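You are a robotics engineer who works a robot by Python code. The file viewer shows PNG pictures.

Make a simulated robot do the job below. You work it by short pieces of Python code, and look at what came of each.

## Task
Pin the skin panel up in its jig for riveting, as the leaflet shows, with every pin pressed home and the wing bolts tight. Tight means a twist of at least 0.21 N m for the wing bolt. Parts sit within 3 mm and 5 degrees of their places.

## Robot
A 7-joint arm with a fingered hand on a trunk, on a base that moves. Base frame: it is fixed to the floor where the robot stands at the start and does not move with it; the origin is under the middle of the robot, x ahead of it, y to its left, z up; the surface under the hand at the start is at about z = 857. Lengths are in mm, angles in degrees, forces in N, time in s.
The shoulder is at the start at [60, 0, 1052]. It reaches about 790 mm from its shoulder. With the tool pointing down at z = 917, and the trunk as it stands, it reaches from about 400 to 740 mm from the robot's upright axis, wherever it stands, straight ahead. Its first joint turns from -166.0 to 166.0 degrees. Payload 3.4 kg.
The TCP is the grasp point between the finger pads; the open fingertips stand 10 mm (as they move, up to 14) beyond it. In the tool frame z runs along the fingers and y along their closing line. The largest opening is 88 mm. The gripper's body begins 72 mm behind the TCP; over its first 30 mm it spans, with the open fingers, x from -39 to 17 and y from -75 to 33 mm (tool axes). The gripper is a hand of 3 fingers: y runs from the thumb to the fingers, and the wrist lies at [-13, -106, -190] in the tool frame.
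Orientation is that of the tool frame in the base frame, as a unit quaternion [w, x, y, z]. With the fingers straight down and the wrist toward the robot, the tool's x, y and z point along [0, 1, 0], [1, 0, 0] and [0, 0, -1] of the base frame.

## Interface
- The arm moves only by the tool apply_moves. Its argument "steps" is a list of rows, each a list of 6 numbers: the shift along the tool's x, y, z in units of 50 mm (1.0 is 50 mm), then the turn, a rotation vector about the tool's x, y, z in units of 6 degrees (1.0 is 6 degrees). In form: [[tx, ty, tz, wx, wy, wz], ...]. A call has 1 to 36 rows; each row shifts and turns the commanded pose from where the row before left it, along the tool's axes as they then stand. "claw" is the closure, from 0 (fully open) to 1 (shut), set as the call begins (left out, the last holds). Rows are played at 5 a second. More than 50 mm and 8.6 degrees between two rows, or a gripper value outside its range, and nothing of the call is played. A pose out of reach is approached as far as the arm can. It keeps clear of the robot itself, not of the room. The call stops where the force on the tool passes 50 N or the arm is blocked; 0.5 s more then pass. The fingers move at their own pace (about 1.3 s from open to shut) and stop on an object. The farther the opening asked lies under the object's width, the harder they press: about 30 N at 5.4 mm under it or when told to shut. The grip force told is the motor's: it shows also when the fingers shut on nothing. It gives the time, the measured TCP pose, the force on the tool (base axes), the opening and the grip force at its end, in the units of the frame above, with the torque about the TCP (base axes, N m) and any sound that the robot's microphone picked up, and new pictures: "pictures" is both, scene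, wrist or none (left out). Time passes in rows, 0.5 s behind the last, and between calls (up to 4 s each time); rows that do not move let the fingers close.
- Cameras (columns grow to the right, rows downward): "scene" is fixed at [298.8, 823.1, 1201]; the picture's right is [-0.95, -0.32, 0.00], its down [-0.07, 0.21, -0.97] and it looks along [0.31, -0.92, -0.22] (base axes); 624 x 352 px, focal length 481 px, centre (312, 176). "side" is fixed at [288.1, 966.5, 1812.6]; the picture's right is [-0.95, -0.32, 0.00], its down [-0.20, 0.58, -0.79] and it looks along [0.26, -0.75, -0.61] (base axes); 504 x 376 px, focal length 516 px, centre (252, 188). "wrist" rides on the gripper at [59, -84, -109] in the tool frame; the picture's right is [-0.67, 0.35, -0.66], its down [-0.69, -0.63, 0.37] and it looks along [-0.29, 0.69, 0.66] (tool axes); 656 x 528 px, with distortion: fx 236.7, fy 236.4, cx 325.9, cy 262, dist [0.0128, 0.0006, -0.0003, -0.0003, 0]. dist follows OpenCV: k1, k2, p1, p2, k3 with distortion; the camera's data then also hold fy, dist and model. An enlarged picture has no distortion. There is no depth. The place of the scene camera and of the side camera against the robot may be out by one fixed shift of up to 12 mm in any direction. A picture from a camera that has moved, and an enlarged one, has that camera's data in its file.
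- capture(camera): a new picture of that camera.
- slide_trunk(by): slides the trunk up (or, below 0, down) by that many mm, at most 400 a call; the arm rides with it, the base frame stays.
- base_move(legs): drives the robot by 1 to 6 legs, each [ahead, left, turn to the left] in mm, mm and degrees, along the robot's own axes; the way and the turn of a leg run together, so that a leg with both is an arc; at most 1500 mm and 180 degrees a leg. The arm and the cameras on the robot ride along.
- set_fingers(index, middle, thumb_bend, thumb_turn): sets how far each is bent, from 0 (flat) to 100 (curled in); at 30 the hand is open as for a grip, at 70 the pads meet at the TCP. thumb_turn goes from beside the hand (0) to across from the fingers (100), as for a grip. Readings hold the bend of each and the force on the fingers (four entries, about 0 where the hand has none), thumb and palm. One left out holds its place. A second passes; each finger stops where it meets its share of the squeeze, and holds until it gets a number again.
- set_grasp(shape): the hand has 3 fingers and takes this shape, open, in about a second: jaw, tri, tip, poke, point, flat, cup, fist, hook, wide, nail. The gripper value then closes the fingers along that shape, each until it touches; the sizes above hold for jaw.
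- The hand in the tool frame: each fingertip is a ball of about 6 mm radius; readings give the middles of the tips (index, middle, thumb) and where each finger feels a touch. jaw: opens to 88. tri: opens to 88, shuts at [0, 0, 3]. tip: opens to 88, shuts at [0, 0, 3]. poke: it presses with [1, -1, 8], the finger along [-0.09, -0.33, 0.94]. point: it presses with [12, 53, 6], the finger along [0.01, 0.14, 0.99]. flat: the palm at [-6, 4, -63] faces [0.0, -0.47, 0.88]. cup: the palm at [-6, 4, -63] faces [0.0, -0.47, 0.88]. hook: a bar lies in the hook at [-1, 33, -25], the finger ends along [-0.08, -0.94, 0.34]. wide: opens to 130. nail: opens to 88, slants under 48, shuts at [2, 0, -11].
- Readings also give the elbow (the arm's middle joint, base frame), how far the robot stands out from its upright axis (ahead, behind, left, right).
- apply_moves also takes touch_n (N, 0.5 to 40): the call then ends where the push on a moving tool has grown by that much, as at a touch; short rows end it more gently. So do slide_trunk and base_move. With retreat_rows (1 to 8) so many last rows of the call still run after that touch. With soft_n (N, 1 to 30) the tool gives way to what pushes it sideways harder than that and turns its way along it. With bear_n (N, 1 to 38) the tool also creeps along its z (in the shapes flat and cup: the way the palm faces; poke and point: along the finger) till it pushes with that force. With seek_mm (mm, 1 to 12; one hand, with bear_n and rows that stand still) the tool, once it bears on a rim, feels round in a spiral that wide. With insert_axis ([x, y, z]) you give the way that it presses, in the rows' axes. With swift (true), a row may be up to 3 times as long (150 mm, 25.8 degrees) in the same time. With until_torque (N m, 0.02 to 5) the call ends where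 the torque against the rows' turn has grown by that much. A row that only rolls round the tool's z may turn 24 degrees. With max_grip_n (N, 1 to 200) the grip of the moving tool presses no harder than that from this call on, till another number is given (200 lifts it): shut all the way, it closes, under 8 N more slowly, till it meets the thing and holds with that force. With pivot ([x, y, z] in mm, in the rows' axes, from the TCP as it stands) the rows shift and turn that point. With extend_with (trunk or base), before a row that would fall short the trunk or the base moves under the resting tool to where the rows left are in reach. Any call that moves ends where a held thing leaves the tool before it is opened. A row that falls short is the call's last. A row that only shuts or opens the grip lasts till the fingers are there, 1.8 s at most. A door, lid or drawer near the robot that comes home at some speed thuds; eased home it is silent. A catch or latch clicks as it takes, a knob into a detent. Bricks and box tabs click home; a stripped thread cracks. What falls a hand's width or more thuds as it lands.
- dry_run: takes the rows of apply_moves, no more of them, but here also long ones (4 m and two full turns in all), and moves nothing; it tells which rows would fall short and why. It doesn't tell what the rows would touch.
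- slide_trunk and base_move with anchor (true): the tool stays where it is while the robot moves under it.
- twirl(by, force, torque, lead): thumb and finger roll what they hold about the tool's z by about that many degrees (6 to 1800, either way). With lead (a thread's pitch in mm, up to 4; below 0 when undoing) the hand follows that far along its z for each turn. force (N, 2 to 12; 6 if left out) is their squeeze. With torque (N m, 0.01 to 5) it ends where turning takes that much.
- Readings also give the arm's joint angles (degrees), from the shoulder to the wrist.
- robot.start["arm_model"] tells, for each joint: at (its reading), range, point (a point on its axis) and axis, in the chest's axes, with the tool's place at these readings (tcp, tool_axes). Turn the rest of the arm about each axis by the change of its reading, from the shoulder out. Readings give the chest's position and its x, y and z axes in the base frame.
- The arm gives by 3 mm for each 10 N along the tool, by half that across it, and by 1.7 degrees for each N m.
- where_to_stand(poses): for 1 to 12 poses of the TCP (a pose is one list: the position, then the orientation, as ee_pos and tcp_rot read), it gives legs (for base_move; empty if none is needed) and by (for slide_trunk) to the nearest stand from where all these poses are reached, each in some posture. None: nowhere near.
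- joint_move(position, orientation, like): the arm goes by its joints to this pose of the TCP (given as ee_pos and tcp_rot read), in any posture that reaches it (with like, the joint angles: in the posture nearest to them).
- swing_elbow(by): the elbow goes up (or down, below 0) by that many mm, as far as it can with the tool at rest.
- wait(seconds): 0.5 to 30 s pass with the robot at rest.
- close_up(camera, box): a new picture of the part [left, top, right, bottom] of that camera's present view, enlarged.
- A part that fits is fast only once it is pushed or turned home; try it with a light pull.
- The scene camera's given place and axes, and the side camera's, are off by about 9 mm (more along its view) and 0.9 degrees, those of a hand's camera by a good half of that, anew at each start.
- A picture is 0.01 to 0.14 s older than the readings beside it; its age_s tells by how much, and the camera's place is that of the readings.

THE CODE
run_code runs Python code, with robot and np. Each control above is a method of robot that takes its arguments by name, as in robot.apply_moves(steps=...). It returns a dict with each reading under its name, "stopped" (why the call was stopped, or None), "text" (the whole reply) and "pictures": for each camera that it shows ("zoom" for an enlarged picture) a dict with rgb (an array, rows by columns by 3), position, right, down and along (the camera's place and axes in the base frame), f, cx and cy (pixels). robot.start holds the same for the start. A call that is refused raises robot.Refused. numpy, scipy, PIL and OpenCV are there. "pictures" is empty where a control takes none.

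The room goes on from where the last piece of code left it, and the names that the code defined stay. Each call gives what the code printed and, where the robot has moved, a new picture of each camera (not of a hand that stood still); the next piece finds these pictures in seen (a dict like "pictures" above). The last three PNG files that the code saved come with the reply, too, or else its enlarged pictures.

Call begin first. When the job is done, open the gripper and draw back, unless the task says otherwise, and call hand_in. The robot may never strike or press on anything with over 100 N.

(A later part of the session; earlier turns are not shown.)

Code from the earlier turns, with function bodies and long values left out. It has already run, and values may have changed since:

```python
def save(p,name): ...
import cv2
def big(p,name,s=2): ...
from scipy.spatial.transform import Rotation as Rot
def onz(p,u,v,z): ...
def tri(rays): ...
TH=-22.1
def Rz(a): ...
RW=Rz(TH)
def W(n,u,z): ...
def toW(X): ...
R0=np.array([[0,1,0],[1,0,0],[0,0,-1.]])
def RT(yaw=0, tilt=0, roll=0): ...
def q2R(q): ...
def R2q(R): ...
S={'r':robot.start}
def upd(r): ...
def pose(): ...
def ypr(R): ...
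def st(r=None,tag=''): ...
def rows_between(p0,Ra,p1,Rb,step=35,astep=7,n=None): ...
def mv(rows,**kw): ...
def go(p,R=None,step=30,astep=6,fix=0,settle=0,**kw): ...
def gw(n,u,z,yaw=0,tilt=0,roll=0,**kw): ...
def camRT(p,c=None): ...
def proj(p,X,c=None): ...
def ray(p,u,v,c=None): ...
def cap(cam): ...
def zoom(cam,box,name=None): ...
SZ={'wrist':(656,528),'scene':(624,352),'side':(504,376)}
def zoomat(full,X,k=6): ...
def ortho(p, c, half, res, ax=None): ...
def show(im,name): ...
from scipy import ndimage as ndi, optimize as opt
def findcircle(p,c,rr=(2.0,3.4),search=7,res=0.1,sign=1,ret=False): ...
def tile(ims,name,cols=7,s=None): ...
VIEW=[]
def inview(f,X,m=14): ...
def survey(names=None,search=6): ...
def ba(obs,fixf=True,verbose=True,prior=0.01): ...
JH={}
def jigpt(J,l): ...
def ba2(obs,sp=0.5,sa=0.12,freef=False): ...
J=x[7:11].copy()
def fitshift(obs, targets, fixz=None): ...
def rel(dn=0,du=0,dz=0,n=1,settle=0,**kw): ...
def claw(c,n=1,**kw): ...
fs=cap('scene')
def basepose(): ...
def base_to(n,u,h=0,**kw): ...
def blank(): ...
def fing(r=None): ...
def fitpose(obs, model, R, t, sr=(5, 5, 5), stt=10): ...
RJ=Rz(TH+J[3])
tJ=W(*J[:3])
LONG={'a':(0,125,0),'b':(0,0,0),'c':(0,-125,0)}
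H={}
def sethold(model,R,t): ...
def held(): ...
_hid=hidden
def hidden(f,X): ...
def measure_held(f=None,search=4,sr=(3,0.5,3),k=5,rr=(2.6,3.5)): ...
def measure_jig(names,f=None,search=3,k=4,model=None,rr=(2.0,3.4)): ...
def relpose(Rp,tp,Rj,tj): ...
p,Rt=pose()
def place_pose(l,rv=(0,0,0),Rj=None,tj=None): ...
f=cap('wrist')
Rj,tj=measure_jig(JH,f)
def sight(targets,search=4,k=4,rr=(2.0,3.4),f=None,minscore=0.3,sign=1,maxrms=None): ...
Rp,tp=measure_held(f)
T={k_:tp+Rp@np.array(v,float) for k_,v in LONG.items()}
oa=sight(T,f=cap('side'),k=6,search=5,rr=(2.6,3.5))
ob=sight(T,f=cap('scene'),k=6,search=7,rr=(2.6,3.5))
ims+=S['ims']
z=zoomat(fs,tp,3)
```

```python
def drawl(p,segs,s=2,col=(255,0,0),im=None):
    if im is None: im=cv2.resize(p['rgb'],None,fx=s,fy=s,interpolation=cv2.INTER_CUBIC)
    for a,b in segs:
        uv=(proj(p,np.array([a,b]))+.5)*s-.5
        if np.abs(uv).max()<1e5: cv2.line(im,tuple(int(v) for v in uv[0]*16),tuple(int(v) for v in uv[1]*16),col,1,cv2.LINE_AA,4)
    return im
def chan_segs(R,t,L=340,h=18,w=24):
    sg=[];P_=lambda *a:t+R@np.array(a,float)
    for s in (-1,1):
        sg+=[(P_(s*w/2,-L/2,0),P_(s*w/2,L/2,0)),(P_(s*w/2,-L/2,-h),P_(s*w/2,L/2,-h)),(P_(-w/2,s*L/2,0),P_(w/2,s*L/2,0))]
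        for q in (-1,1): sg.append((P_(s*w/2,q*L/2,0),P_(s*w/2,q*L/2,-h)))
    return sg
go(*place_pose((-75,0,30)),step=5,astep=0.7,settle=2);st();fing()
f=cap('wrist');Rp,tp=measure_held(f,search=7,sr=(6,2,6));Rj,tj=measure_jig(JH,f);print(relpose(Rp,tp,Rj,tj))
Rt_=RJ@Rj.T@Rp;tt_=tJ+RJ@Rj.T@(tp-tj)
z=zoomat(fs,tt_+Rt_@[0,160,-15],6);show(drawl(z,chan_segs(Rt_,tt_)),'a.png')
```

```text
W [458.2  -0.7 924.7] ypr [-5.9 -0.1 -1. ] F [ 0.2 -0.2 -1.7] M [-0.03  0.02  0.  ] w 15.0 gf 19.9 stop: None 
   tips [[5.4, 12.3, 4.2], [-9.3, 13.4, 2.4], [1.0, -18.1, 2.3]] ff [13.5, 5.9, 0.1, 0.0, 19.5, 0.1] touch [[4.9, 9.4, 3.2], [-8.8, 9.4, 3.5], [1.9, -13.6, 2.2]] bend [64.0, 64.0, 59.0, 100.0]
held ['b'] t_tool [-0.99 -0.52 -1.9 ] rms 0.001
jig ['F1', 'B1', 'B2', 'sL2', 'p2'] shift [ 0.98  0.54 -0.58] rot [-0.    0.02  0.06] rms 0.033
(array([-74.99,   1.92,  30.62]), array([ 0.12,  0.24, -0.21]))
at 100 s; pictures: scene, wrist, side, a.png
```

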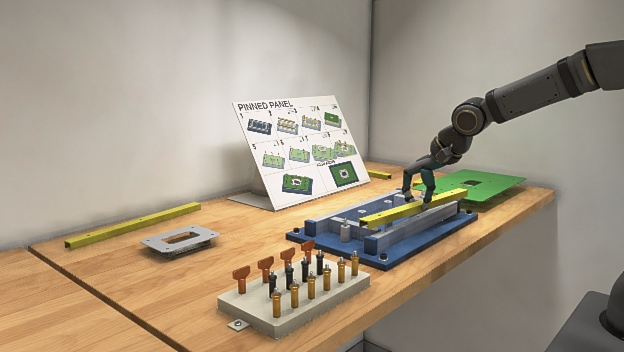

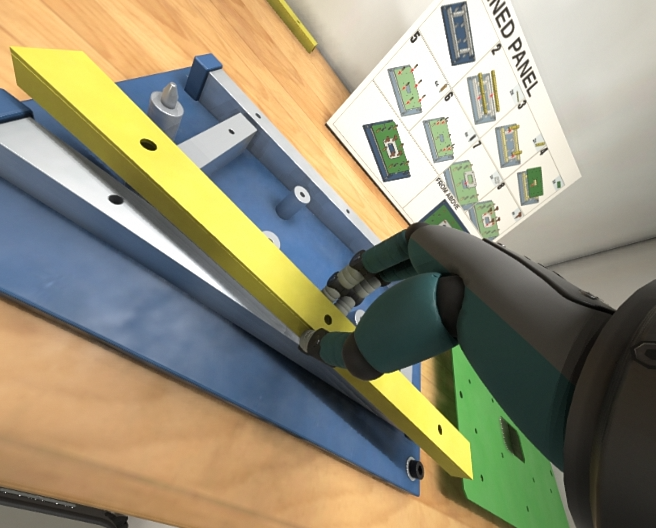

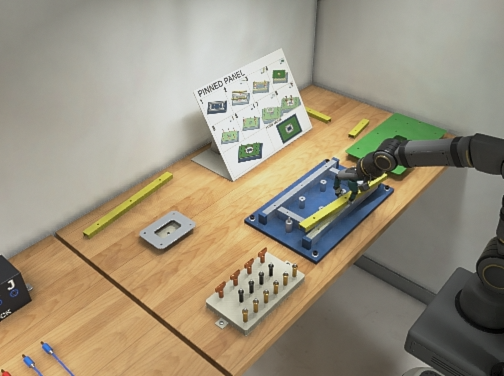

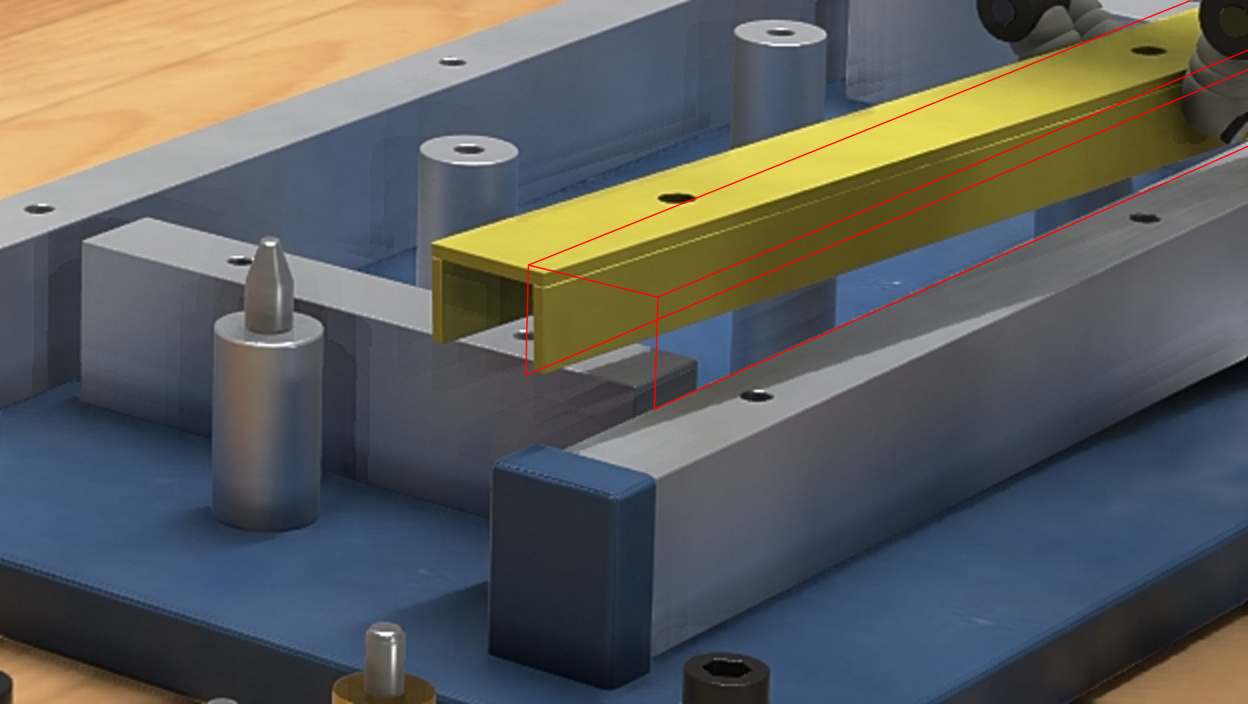

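```python
def chan_yaw(f=None):
    # coarse yaw of the held long channel from hole 'a' in the full wrist picture
    f=f or cap('wrist');R,t=held();d=findcircle(f,t+R@np.array([0,125,0.]),rr=(2.6,3.5),search=28,res=0.25)
    p,Rt=pose();return Rt.T@(d['X']-p),d['score']
for i in range(8):
    r=upd(robot.wait(seconds=0.5));print(r['clock'],chan_yaw(),r['finger forces'],r['moment'])
```

```text
100.3 (array([123.73,   1.56,  -4.39]), np.float64(0.7479205196273836)) [13.5, 5.8, 0.0, 0.1, 19.5, 0.1] [-0.03, -0.02, -0.01]
100.8 (array([123.79,   1.43,  -4.39]), np.float64(0.7503199835660862)) [13.4, 5.9, 0.0, 0.0, 19.5, 0.0] [0.01, -0.01, -0.01]
101.3 (array([122.9 ,  -1.01,  -4.37]), np.float64(0.7517863019197403)) [13.5, 6.3, 0.0, 0.0, 20.1, 0.0] [0.01, 0.02, -0.02]
101.8 (array([122.78,  -1.19,  -4.37]), np.float64(0.7541321369874948)) [13.7, 6.3, 0.0, 0.0, 20.1, 0.0] [0.0, 0.0, 0.02]
102.4 (array([122.61,  -2.15,  -4.36]), np.float64(0.7652392096830278)) [13.3, 6.3, 0.0, 0.0, 19.8, 0.1] [0.04, 0.03, -0.02]
102.9 (array([122.62,  -2.15,  -4.36]), np.float64(0.763529792269888)) [13.3, 6.3, 0.0, 0.0, 19.8, 0.1] [0.02, 0.0, 0.04]
103.4 (array([122.63,  -2.15,  -4.36]), np.float64(0.763638988852791)) [13.4, 6.3, 0.0, 0.0, 19.8, 0.0] [0.0, -0.01, 0.0]
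103.9 (array([122.62,  -2.14,  -4.36]), np.float64(0.763479766597313)) [13.4, 6.3, 0.0, 0.0, 19.7, 0.0] [0.03, -0.01, 0.02]
at 104 s; pictures: scene, wrist, side
```

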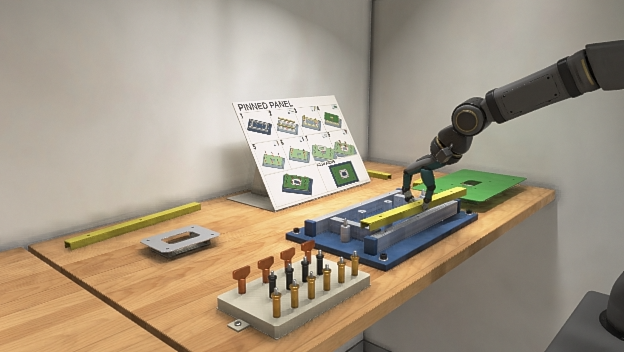

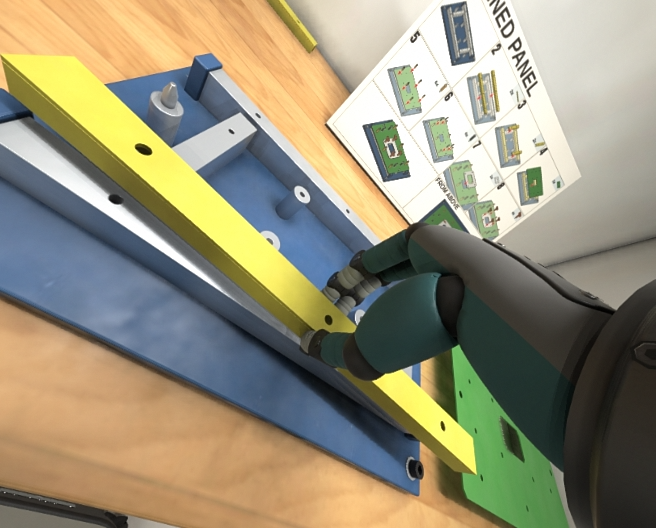

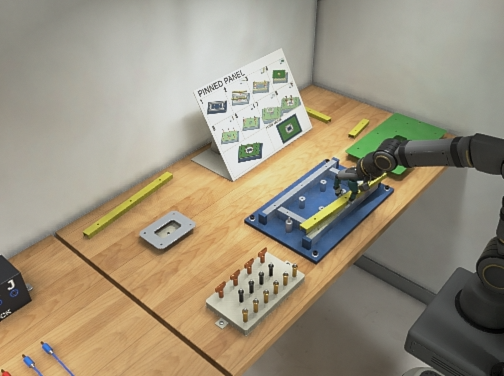

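```python
def track(f=None,sr=(6,0.5,6)):
    f=f or cap('wrist');R,t=held()
    ob={}
    for k_,v in H['model'].items():
        X=t+R@np.array(v,float)
        if not inview(f,X): continue
        d=findcircle(f,X,rr=(2.6,3.5),search=4 if np.linalg.norm(v)<40 else 16,res=0.25);d['p']=f
        if d['score']>0.4: ob[k_]=d
    if len(ob)>=2:
        R,t,e=fitpose(ob,H['model'],R,t,sr=(1,0.3,6),stt=0.5);sethold(H['model'],R,t)
    return measure_held(f,search=6.5,sr=sr)
def look(names=JH,model=None):
    f=cap('wrist');Rp,tp=track(f);ims=S['ims'];Rj,tj=measure_jig(names,f,model=model);S['ims']=ims+S['ims']
    l,rv=relpose(Rp,tp,Rj,tj);print('REL',l,rv);S.update(Rj=Rj,tj=tj,l=l,rv=rv,f=f)
    return l,rv
def true_pose():
    l,rv=S['l'],S['rv'];return RJ@Rot.from_rotvec(np.radians(rv)).as_matrix(),tJ+RJ@l
look()
go(*place_pose((-72,0,27),(0,10,0),S['Rj'],S['tj']),step=3,astep=0.8,settle=8);st()
look();tile(S['ims'],'b.png',cols=10)
Rt_,tt_=true_pose()
z=zoomat(fs,tt_+Rt_@[0,160,-15],6);show(drawl(z,chan_segs(Rt_,tt_,339,16)),'a.png')
```

```text
held ['a', 'b', 'c'] t_tool [-0.95 -1.07 -2.58] rms 0.008
jig ['F1', 'B1', 'B2', 'sL2', 'p1', 'p2'] shift [ 0.98  0.55 -0.68] rot [ 0.   -0.03  0.07] rms 0.037
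REL [-75.47   1.94  31.56] [-1.32  0.3  -6.17]
 W [461.8  -3.5 919. ] ypr [ 0.4 -9.8  0.3] F [-0.3  0.2 -1.2] M [-0.01 -0.01 -0.01] w 15.8 gf 19.9 stop: None 
held ['a', 'b', 'c'] t_tool [-2.19 -1.08 -3.37] rms 0.018
jig ['B1', 'B2', 'sL1', 'sL2', 'p1', 'p2'] shift [ 0.71 -0.5  -0.2 ] rot [0.04 0.06 0.04] rms 0.035
REL [-71.05  -1.24  26.07] [0.11 9.88 0.77]
at 109 s; pictures: scene, wrist, side, b.png, a.png
```

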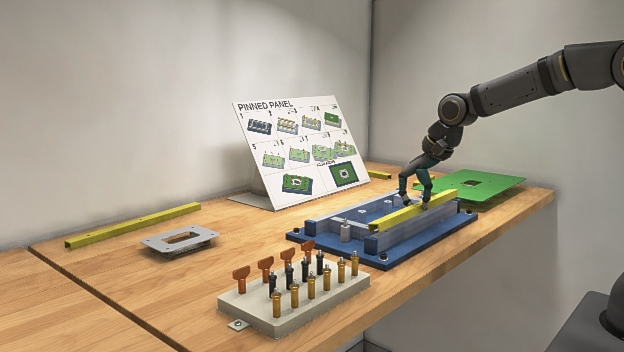

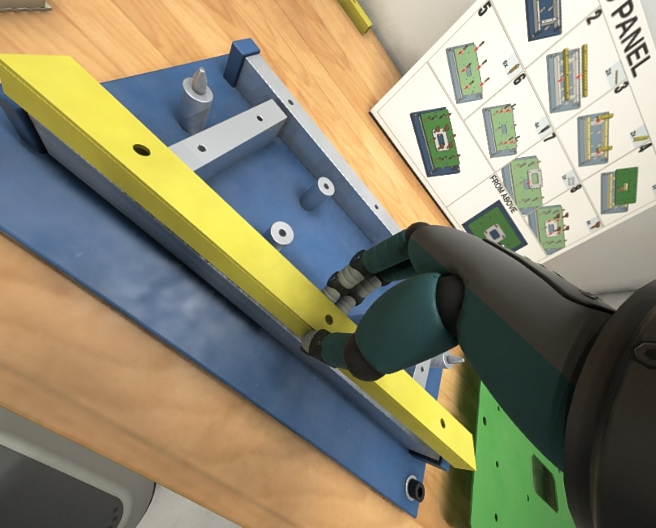

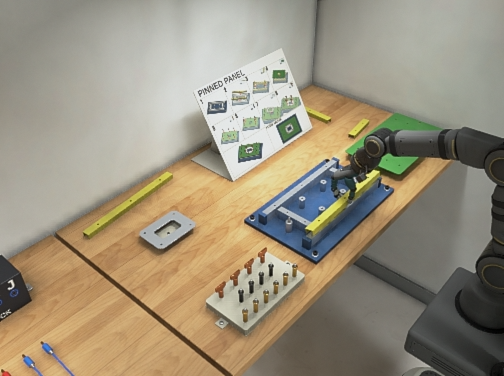

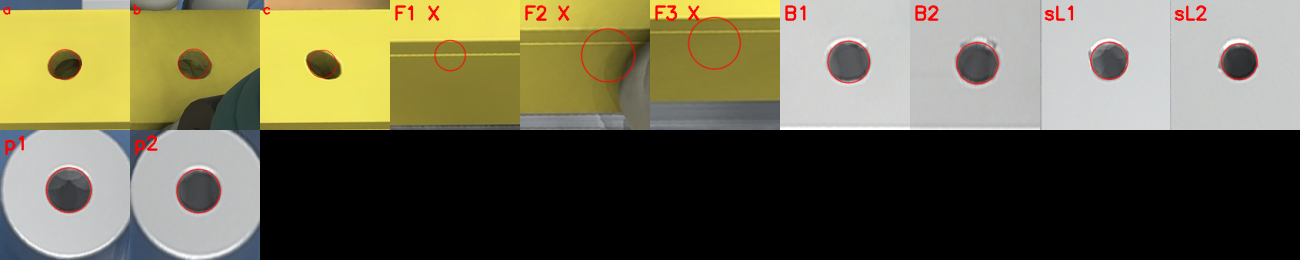

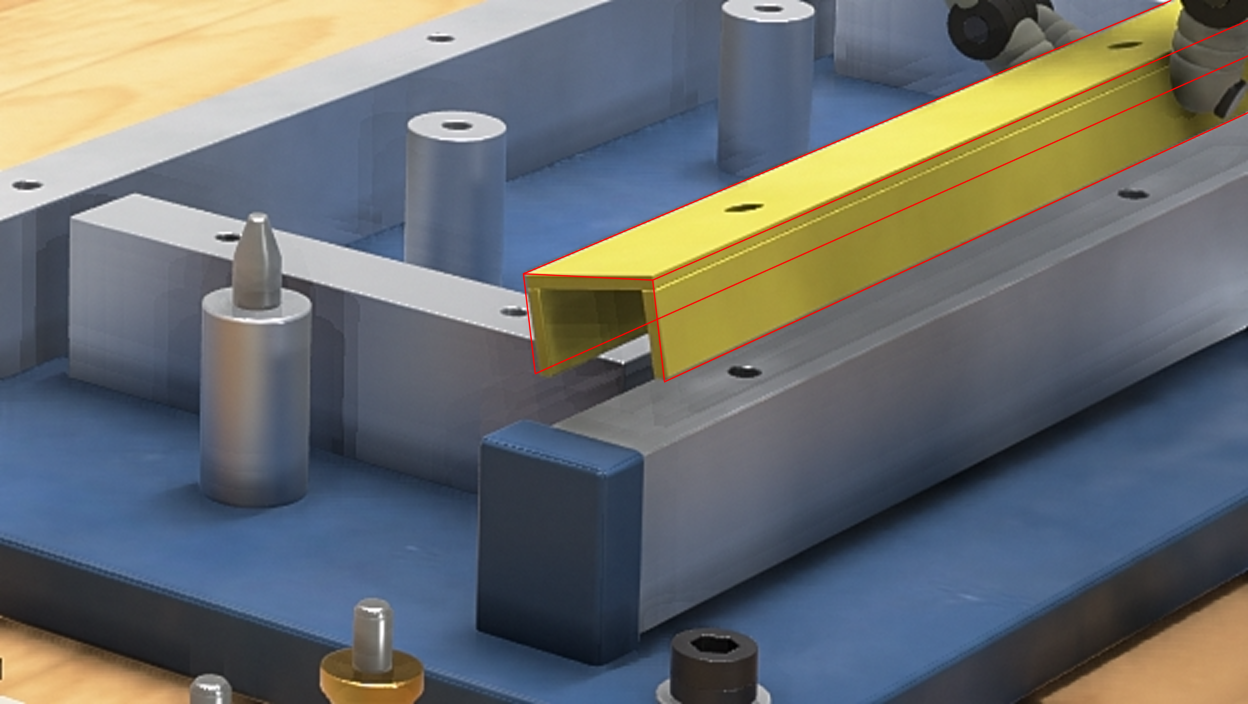

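```python
def findcircle(p,c,rr=(2.0,3.4),search=7,res=0.1,sign=1,ax=None):
    ax=ax or S.get('ax') or (RW[:,0],RW[:,1])
    half=search+rr[1]+2
    im,X=ortho(p,c,half,res,ax)
    g=ndi.gaussian_filter(im.astype(float).mean(2),1.5)
    gy,gx=np.gradient(g)
    mag=np.hypot(gx,gy); s=1/(mag+np.percentile(mag,90)+1e-3); gx2,gy2=gx*s,gy*s
    best=(-1e9,)
    N=g.shape[0];m=int(search/res);h=N//2
    for r in np.arange(rr[0],rr[1]+1e-6,0.15):
        R=r/res;k=int(R+4);yy,xx=np.mgrid[-k:k+1,-k:k+1];d=np.hypot(xx,yy)+1e-9
        w=np.exp(-(d-R)**2/2/1.2**2);w/=w.sum()
        sc=sign*(cv2.filter2D(gx2,-1,w*xx/d)+cv2.filter2D(gy2,-1,w*yy/d))
        sub=sc[h-m:h+m+1,h-m:h+m+1];i,j=np.unravel_index(sub.argmax(),sub.shape)
        if sub[i,j]>best[0]: best=(sub[i,j],i+h-m,j+h-m,R)
    sc,ci,cj,R=best
    for it in range(2):
        a=np.linspace(0,2*np.pi,72,endpoint=False);t=np.linspace(-0.6/res,0.6/res,49)
        I=ci+np.sin(a)[:,None]*(R+t);J_=cj+np.cos(a)[:,None]*(R+t)
        G=sign*(ndi.map_coordinates(gx,[I,J_],order=1)*np.cos(a)[:,None]+ndi.map_coordinates(gy,[I,J_],order=1)*np.sin(a)[:,None])
        k=G.argmax(1);pi=I[np.arange(72),k];pj=J_[np.arange(72),k]
        f=opt.least_squares(lambda q:np.hypot(pi-q[0],pj-q[1])-q[2],[ci,cj,R],loss='cauchy',f_scale=0.7)
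        ci,cj,R=f.x
    rms=np.median(np.abs(f.fun))*res
    Xc=X[0,0]-ci*res*ax[0]-cj*res*ax[1]
    vis=im.copy();cv2.circle(vis,(int(cj*16),int(ci*16)),int(abs(R)*16),(255,0,0),1,cv2.LINE_AA,4)
    return dict(X=Xc,r=R*res,score=sc,rms=rms,vis=vis,uv=proj(p,Xc))
def look(names=JH,model=None):
    f=cap('wrist');R,_=held();S['ax']=(R[:,0],R[:,1])
    try: Rp,tp=track(f)
    finally: S['ax']=None
    ims=S['ims'];Rj,tj=measure_jig(names,f,model=model);S['ims']=ims+S['ims']
    l,rv=relpose(Rp,tp,Rj,tj);print('REL',l,rv);S.update(Rj=Rj,tj=tj,l=l,rv=rv,f=f)
    return l,rv
def adjust(l,rv,step=2,astep=0.5,settle=4,**kw):
    return go(*place_pose(l,rv,S['Rj'],S['tj']),step=step,astep=astep,settle=settle,**kw)
NB=['B1','B2','sL1','sL2','p1','p2']
look(NB)
adjust((-69.5,0,21),(0,10,0));st();look(NB)
```

```text
held ['a', 'b', 'c'] t_tool [-2.29 -1.31 -3.54] rms 0.004
jig ['B1', 'B2', 'sL1', 'sL2', 'p1', 'p2'] shift [ 0.71 -0.5  -0.21] rot [0.04 0.06 0.04] rms 0.034
REL [-71.25  -1.34  26.28] [0.18 9.88 0.79]
 W [463.   -2.9 914.8] ypr [ -0.6 -10.1  -0. ] F [-0.5 -0.9 -1.3] M [-0.   -0.02  0.04] w 15.8 gf 19.9 stop: None 
held ['a', 'b', 'c'] t_tool [-0.64 -0.66 -1.82] rms 0.009
jig ['B1', 'B2', 'sL1', 'sL2', 'p1', 'p2'] shift [ 0.88 -0.07 -2.03] rot [-0.05  0.02 -0.02] rms 0.034
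REL [-69.8    0.41  22.16] [-0.11 10.21 -0.21]
at 110 s; pictures: scene, wrist, side, 470_zoom.png, 471_zoom.png, 472_zoom.png
```

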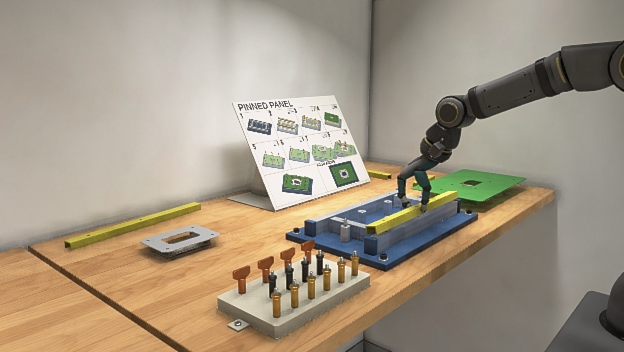

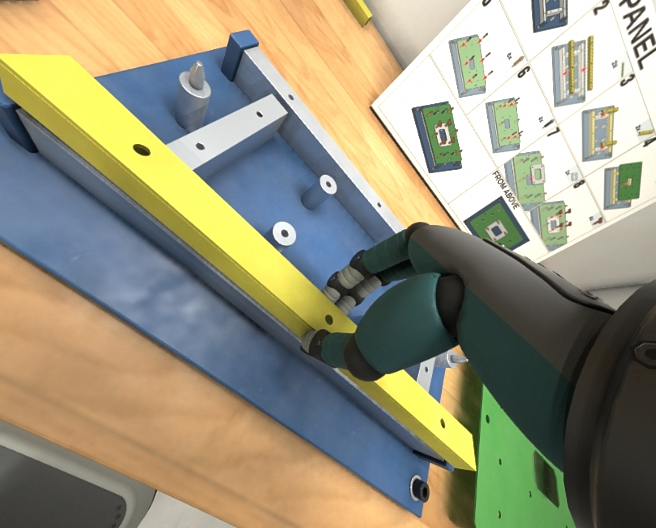

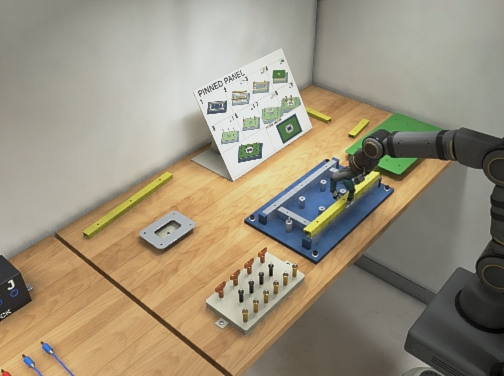

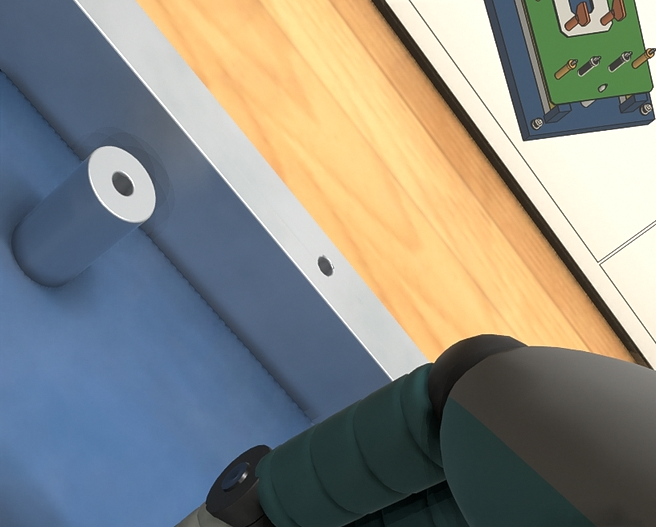

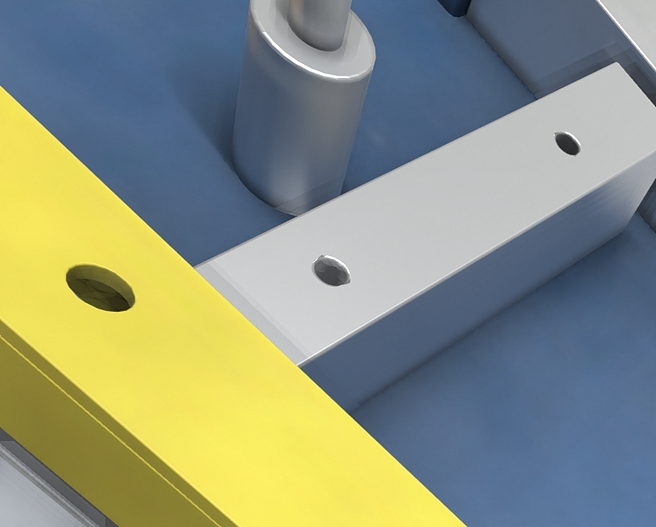

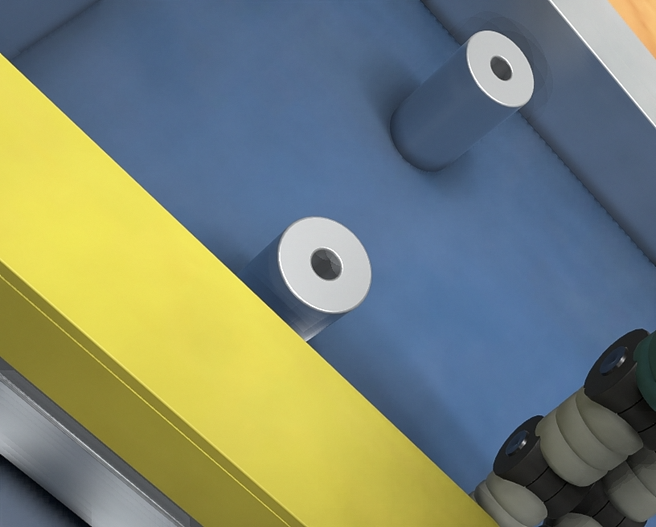

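```python
for v in VIEW[:14:2]:
    f=v['f'];p,R=f['tcp'];print(R.T@(f['position']-p),end=' ')
f=S['f'];p,R=f['tcp'];print(R.T@(f['position']-p))
rr_=robot.capture(camera='wrist');print([k for k in rr_],rr_['text'])
r=rel(du=-0.3,dz=-12,n=12,touch_n=2.5);st();fing()
look(NB)
def endview(name='a.png',L=339):
    Rt_,tt_=true_pose()
    z=zoomat(fs,tt_+Rt_@[0,L/2,-12],6);a=z['rgb'][76:276,162:462]
    z=zoomat(S['f'],tt_+Rt_@[-12,-L/2,-12],6);b=z['rgb'][164:364,178:478]
    tile([a,b],name,cols=2,s=1.6)
endview()
```

```text
[  58.46  -83.31 -110.  ] [  60.36  -82.28 -108.98] [  58.18  -83.4  -108.53] [  57.38  -83.76 -108.29] [  59.13  -82.5  -109.24] [  58.75  -84.41 -109.83] [  58.67  -84.64 -110.36] [  59.42  -82.34 -107.37]
['stopped', 'text', 'taken', 'pictures'] taken
STOPPED stopped in row 11: the force on the tool changed by as much as was asked; the commanded pose now lies on the row's line, as far along as the tool got
 W [461.7  -1.4 905.9] ypr [ -0.6 -10.1  -0. ] F [-0.3  0.3 -0.7] M [-0.01  0.02  0.01] w 15.9 gf 19.9 stop: stopped in row 11: the force on the tool changed by as much as was asked; the commanded pose now lies on the row's line, as far along as the tool got 
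   tips [[4.5, 13.1, 4.2], [-9.3, 13.4, 2.4], [0.8, -18.3, 1.8]] ff [13.2, 6.3, 0.0, 0.0, 20.3, 0.0] touch [[4.7, 9.5, 3.4], [-9.9, 9.7, 2.8], [-0.1, -14.2, 2.2]] bend [64.0, 64.0, 59.0, 100.0]
held ['a', 'b', 'c'] t_tool [-3.31 -1.23 -3.22] rms 0.006
jig ['B1', 'B2', 'sL1', 'sL2', 'p1', 'p2'] shift [-0.43 -1.56 -0.9 ] rot [-0.02  0.03  0.01] rms 0.03
REL [-70.11   0.83  13.59] [ 0.33 10.19 -0.32]
at 113 s; pictures: scene, wrist, side, a.png
```

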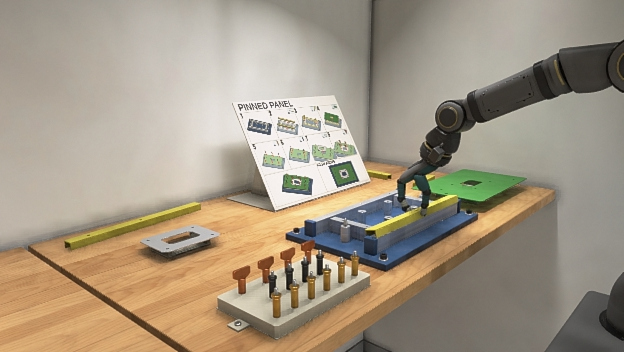

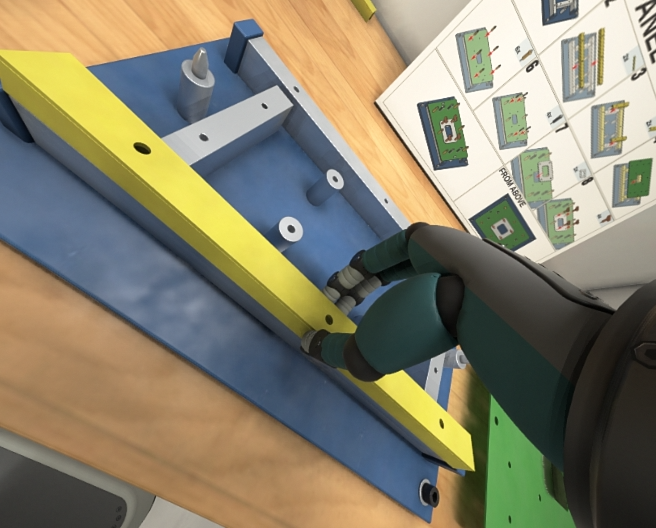

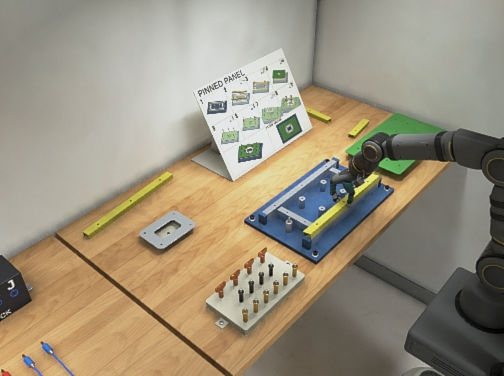

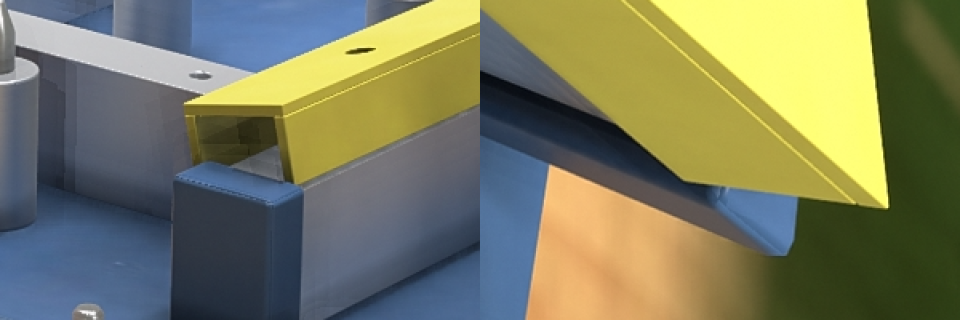

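```python
ms=[];Rs=[]
for v in VIEW:
    f=v['f'];p,R=f['tcp'];ms.append(R.T@(f['position']-p));Rs.append(R.T@np.array([f['right'],f['down'],f['along']]).T)
print(np.mean(ms,0),np.std(ms,0))
MOUNT=(np.mean(ms,0)+np.array([59,-84,-109]))/2;RM=Rot.from_matrix(np.array(Rs)).mean().as_matrix()
def fixpic(p,cam):
    p['cam']=cam;p['tcp']=pose()
    if cam=='wrist':
        Rc=Rot.from_matrix(np.array([p['right'],p['down'],p['along']]).T).as_matrix()
        S['r']=dict(S['r']);S['r']['tcp_rot']=R2q(Rc@RM.T);pp,R=pose()
        p['pos_raw']=p['position'];p['position']=pp+R@MOUNT;p['tcp']=(pp,R)
    return p
def cap(cam): return fixpic(robot.capture(camera=cam)['pictures'][cam],cam)
def zoom(cam,box,name=None):
    p=fixpic(robot.close_up(camera=cam,box=[int(round(b)) for b in box])['pictures']['zoom'],cam)
    if name: save(p,name)
    return p
r=rel(dn=-3.2,du=-0.6,dz=-0.3,n=6,settle=3);st()
look(NB);endview()
```

```text
[  58.54  -83.37 -109.17] [0.81 0.78 0.87]
 W [461.2  -3.1 905.5] ypr [ -0.6 -10.1  -0. ] F [ 1.  -0.9 -0.4] M [-0.01 -0.01 -0.01] w 16.1 gf 20.4 stop: None 
held ['a', 'b', 'c'] t_tool [-1.2  -1.7  -3.46] rms 0.009
jig ['B1', 'B2', 'sL1', 'sL2', 'p1', 'p2'] shift [ 0.44 -0.58 -0.78] rot [0.02 0.03 0.05] rms 0.031
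REL [-71.97   0.26  13.39] [-0.24 10.05 -0.02]
at 115 s; pictures: scene, wrist, side, a.png
```

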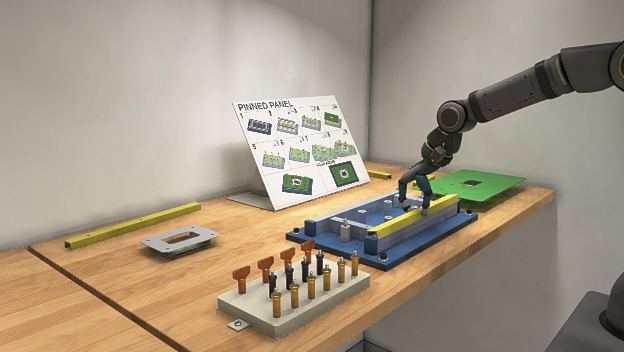

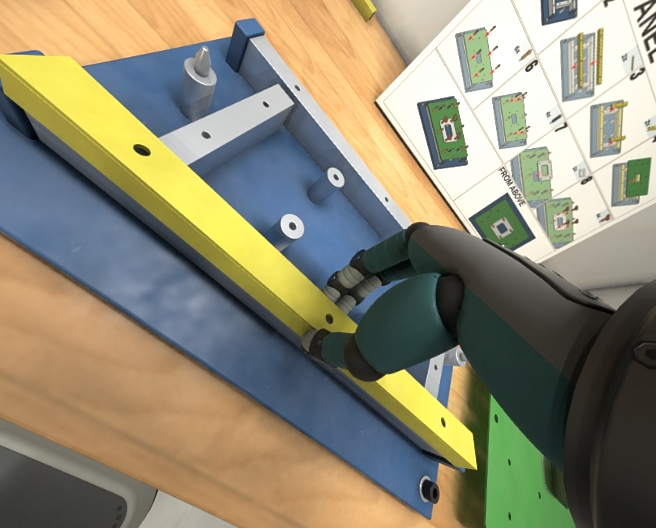

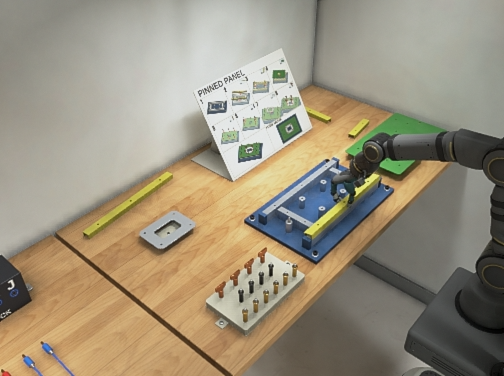

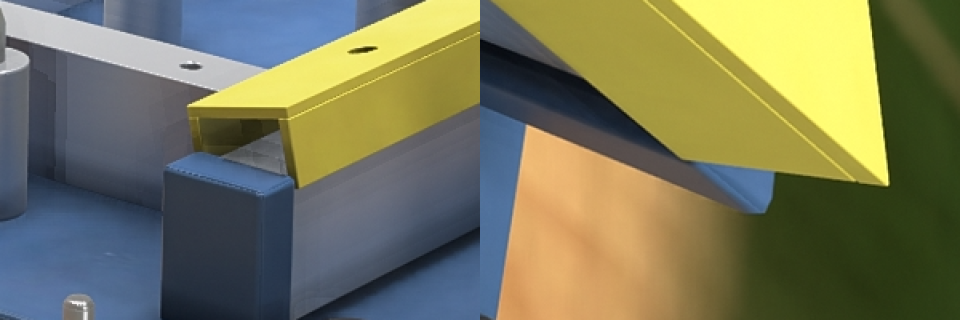

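```python
adjust((-75,0.1,11),(0,0,0),step=1,astep=1,settle=1,touch_n=8);st()
r=rel(dz=-12,n=12,touch_n=6);st()
look(NB);endview()
```

```text
W [458.4  -4.7 903.1] ypr [-0.5  0.2  0.4] F [ 2.1 -1.8 -1.7] M [-0.01 -0.03 -0.04] w 15.8 gf 19.4 stop: None 
STOPPED stopped in row 12: the force on the tool changed by as much as was asked; the commanded pose now lies on the row's line, as far along as the tool got
 W [458.3  -1.5 895.4] ypr [-0.1  0.5  0.3] F [-0.8  0.9  1.8] M [ 0.03 -0.01  0.07] w 16.4 gf 19.7 stop: stopped in row 12: the force on the tool changed by as much as was asked; the commanded pose now lies on the row's line, as far along as the tool got 
held ['a', 'b', 'c'] t_tool [-1.51 -1.92 -3.64] rms 0.004
jig ['B1', 'B2', 'sL1', 'sL2', 'p1', 'p2'] shift [-0.37  1.02 -0.15] rot [-0.09 -0.02  0.04] rms 0.036
REL [-74.84  -0.04   2.64] [ 0.02 -0.4  -0.03]
at 121 s; pictures: scene, wrist, side, a.png
```

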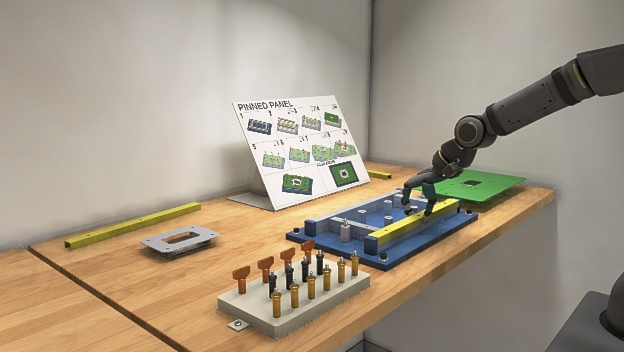

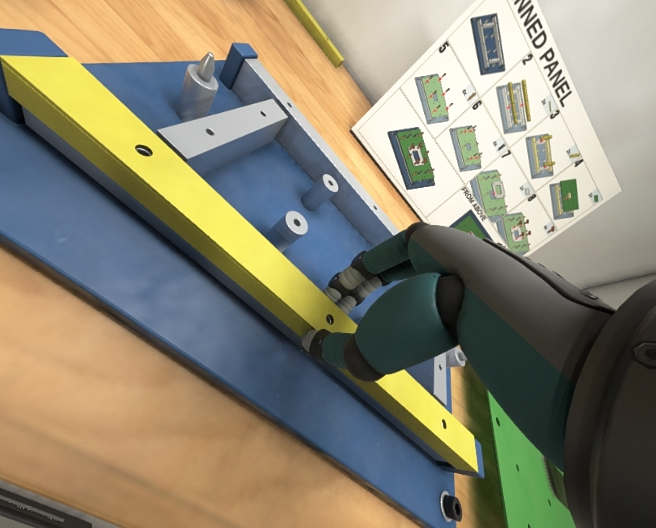

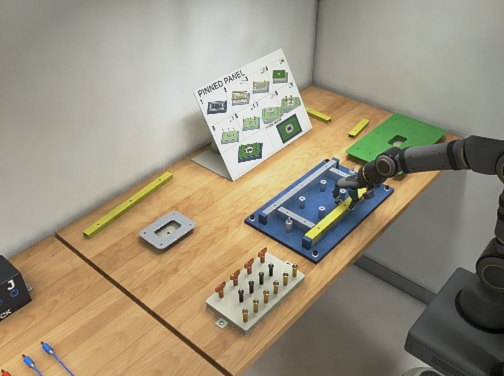

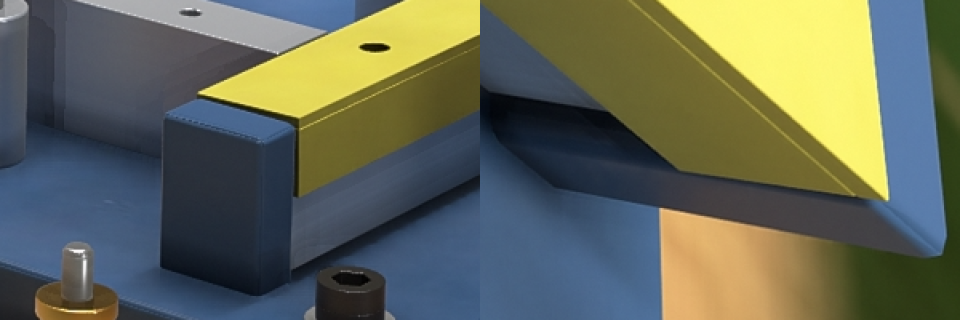

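```python
claw(0.5,3);rel(dz=20,n=2);gw(470,0,1000);
base_to(-30,300)
gw(470,380,1030,0,-10,settle=1);st()
fd=cap('side');T={'a':W(950,475,865),'b':W(963,351,865),'c':W(976,227,865)}
oa=sight(T,f=fd,k=6,search=10,rr=(2.6,3.5));ims=S['ims'];ob=sight(T,f=cap('scene'),k=6,search=16,rr=(2.6,3.5));ims+=S['ims']
for k in T:
    if k in oa: print(k,toW(oa[k]['X']))
    if k in oa and k in ob: X,e=tri([ray(q[k]['p'],*q[k]['uv']) for q in (oa,ob)]);print(k,toW(X),np.round(e,2))
tile(ims,'a.png')
```

```text
base [-27.5 299.1  -0.1] None
 W [ 469.7  382.2 1031.3] ypr [  0.2 -10.1   0. ] F [-0.7  0.1 -0.8] M [-0.04  0.04  0.01] w 42.8 gf 0.1 stop: None 
a [952.94 473.66 865.  ]
a [949.55 475.19 868.07] [0.15 0.15]
b [966.7  348.95 865.  ]
b [963.24 350.97 868.09] [0.09 0.09]
c [980.47 224.31 865.  ]
c [976.91 226.69 868.11] [0.16 0.16]
at 128 s; pictures: scene, wrist, side, a.png
```

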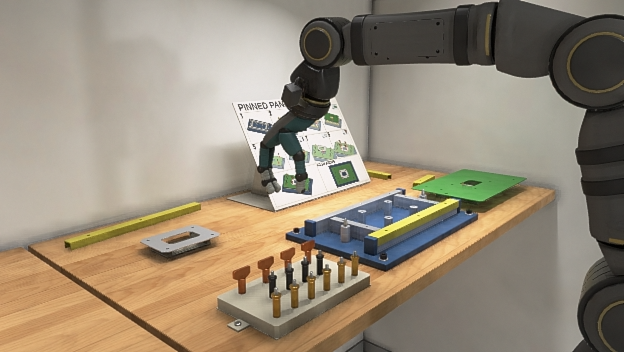

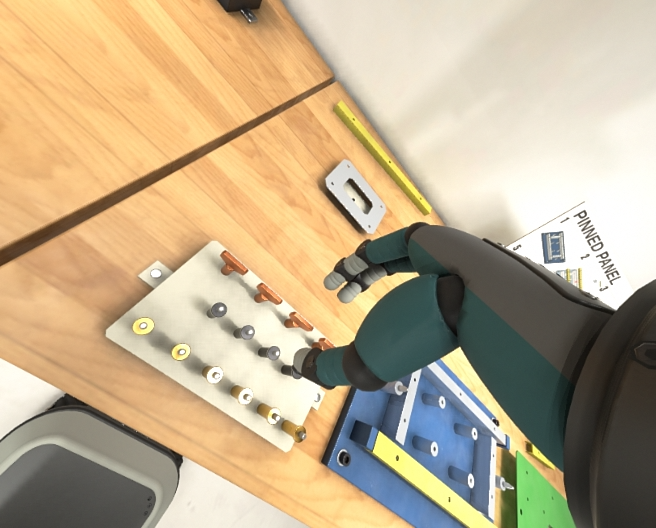

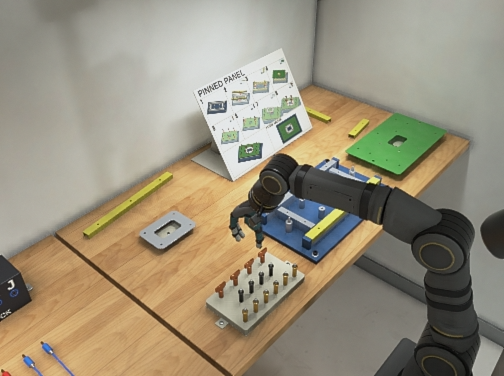

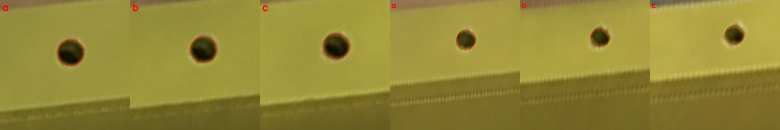

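```python
base_to(-280,300)
gw(180,380,950,20,10,settle=1);st();print(S['r']['joint angles'])
```

```text
base [-276.6  301.7    0. ] None
 W [179.9 379.1 949.6] ypr [20.1 10.1 -0.2] F [0.2 0.2 0.7] M [-0.    0.01  0.  ] w 42.8 gf 0.0 stop: None 
[-14.0, -12.8, -8.6, 126.9, 24.9, 21.6, -34.8]
at 132 s; pictures: scene, wrist, side
```

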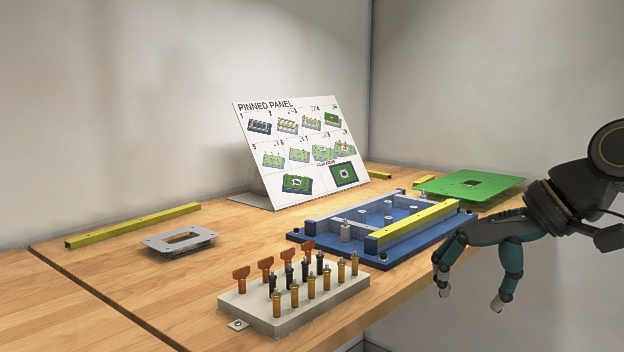

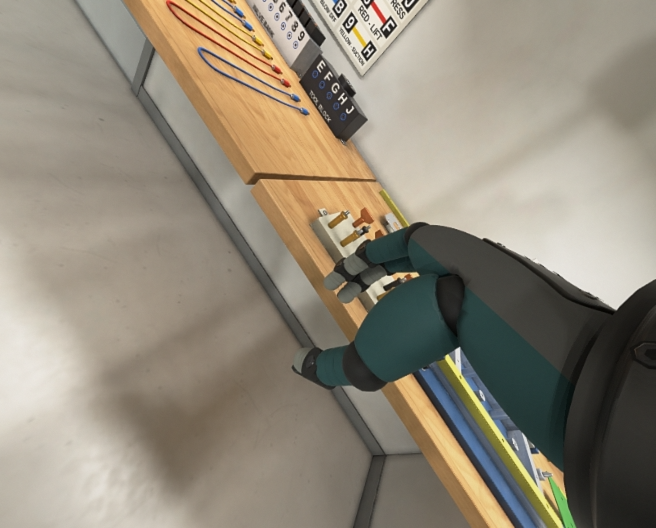

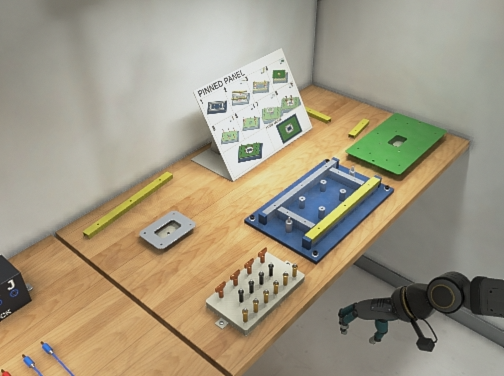

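```python
gw(220,330,1030,0,0)
base_to(60,330);gw(640,340,1010,0,5);base_to(155,330);st()
def dry(p,R):
    p0,Ra=pose();return robot.dry_run(steps=rows_between(p0,Ra,p,R,60,8))['text']
for tl in (5,10,15,20): print(tl,dry(W(963,351,860),RT(6.3,tl)))
```

```text
base [ 57.1 327.7   0.5] None
base [156.  334.    0.3] None
 W [ 738.3  341.9 1008.8] ypr [-0.3  5.  -0. ] F [-0.2  0.   1.1] M [0.01 0.02 0.02] w 42.8 gf 0.1 stop: None 
5 would fall short: row 4, 5 (row 4: the arm is stretched; short by 24.0 mm and 1.0 degrees; no clear posture reaches the last pose from here; it does with the base 100.0 mm ahead and 0.0 to the left; with extend_with the robot looks for a place from which the rows are in reach)
fingertips at the last pose, as now bent (base frame): [[1052.0, -40.0, 858.0], [1048.0, -53.0, 859.0], [996.0, -29.0, 855.0]]
10 would fall short: row 4, 5 (row 4: the arm is stretched; short by 5.0 mm and 0.0 degrees; no clear posture reaches the last pose from here; it does with the base 100.0 mm ahead and 0.0 to the left; with extend_with the robot looks for a place from which the rows are in reach)
fingertips at the last pose, as now bent (base frame): [[1052.0, -40.0, 861.0], [1048.0, -53.0, 862.0], [996.0, -29.0, 853.0]]
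15 would fall short: row 5 (row 5: the arm is stretched; short by 39.0 mm and 1.0 degrees; no clear posture reaches the last pose from here; it does with the base 100.0 mm ahead and 0.0 to the left; with extend_with the robot looks for a place from which the rows are in reach)
fingertips at the last pose, as now bent (base frame): [[1052.0, -40.0, 863.0], [1048.0, -53.0, 864.0], [997.0, -29.0, 850.0]]
20 would fall short: row 5 (row 5: the arm is stretched; short by 18.0 mm and 1.0 degrees; no clear posture reaches the last pose from here; it does with the base 100.0 mm ahead and 0.0 to the left; with extend_with the robot looks for a place from which the rows are in reach)
fingertips at the last pose, as now bent (base frame): [[1051.0, -40.0, 865.0], [1047.0, -53.0, 866.0], [998.0, -30.0, 848.0]]
at 138 s; pictures: scene, wrist, side
```

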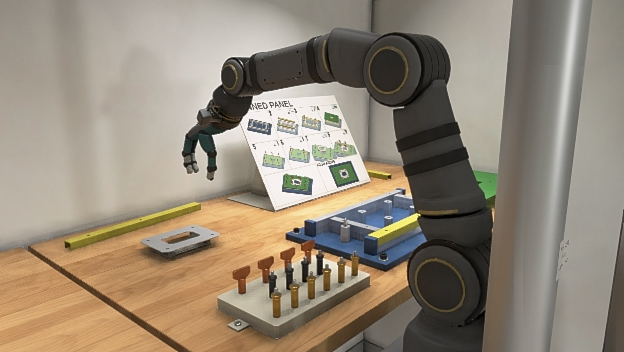

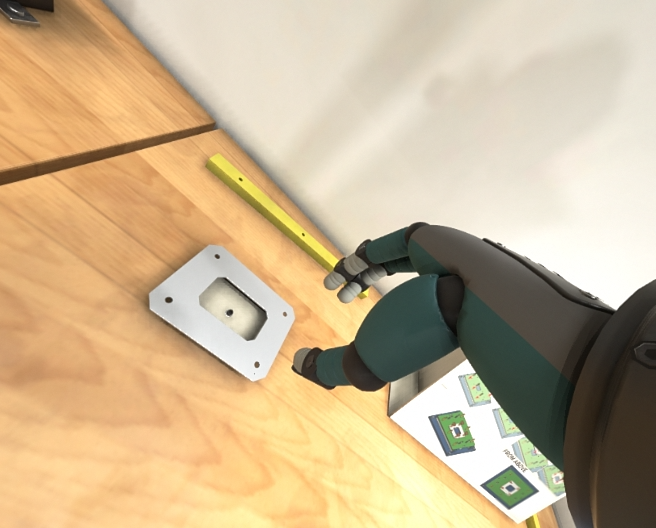

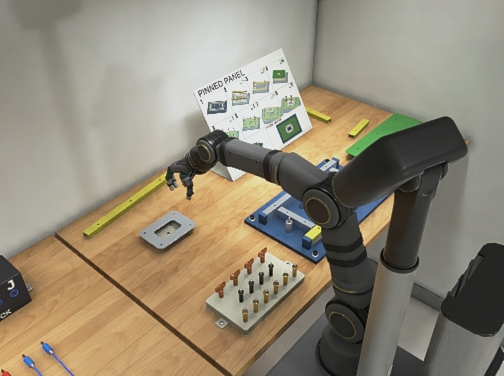

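```python
claw(0,3)
r=upd(robot.set_fingers(index=30,middle=30,thumb_bend=20,thumb_turn=0));fing()
r=upd(robot.wait(seconds=0.6));fing()
z=zoomat(cap('scene'),pose()[0]+[0,0,30],4);save(z,'a.png')
for tl in (15,20,25):
    R=RT(6.3,tl);p=W(992,354,859)-R@np.array([-2,49.5,2.5]);print(tl,toW(p),dry(p,R))
```

```text
tips [[4.8, 48.4, 1.4], [-9.2, 49.5, 3.0], [34.9, -57.9, -6.4]] ff [0.0, 0.1, 0.0, 0.0, 0.0, 0.0] touch None bend [31.0, 30.0, 26.0, 72.0]
   tips [[4.8, 48.4, 1.4], [-9.2, 49.5, 3.0], [52.0, -55.6, -15.5]] ff [0.1, 0.0, 0.0, 0.0, 0.0, 0.0] touch None bend [31.0, 30.0, 30.0, 56.0]
15 [943.61 350.67 848.6 ] would fall short: row 5 (row 5: the arm is stretched; short by 7.0 mm and 0.0 degrees; no clear posture reaches the last pose from here; it does with the base 100.0 mm ahead and 0.0 to the left; it does with the tool turned by [-8.0, -29.0, 0.0] degrees about the base axes; with extend_with the robot looks for a place from which the rows are in reach)
fingertips at the last pose, as now bent (base frame): [[1053.0, -38.0, 859.0], [1050.0, -52.0, 858.0], [965.0, 36.0, 849.0]]
20 [944.7  350.79 844.42] every row is in reach
fingertips at the last pose, as now bent (base frame): [[1053.0, -38.0, 859.0], [1050.0, -52.0, 858.0], [966.0, 35.0, 839.0]]
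25 [946.14 350.95 840.35] every row is in reach
fingertips at the last pose, as now bent (base frame): [[1053.0, -38.0, 859.0], [1050.0, -52.0, 858.0], [968.0, 35.0, 830.0]]
at 142 s; pictures: scene, wrist, side, a.png
```

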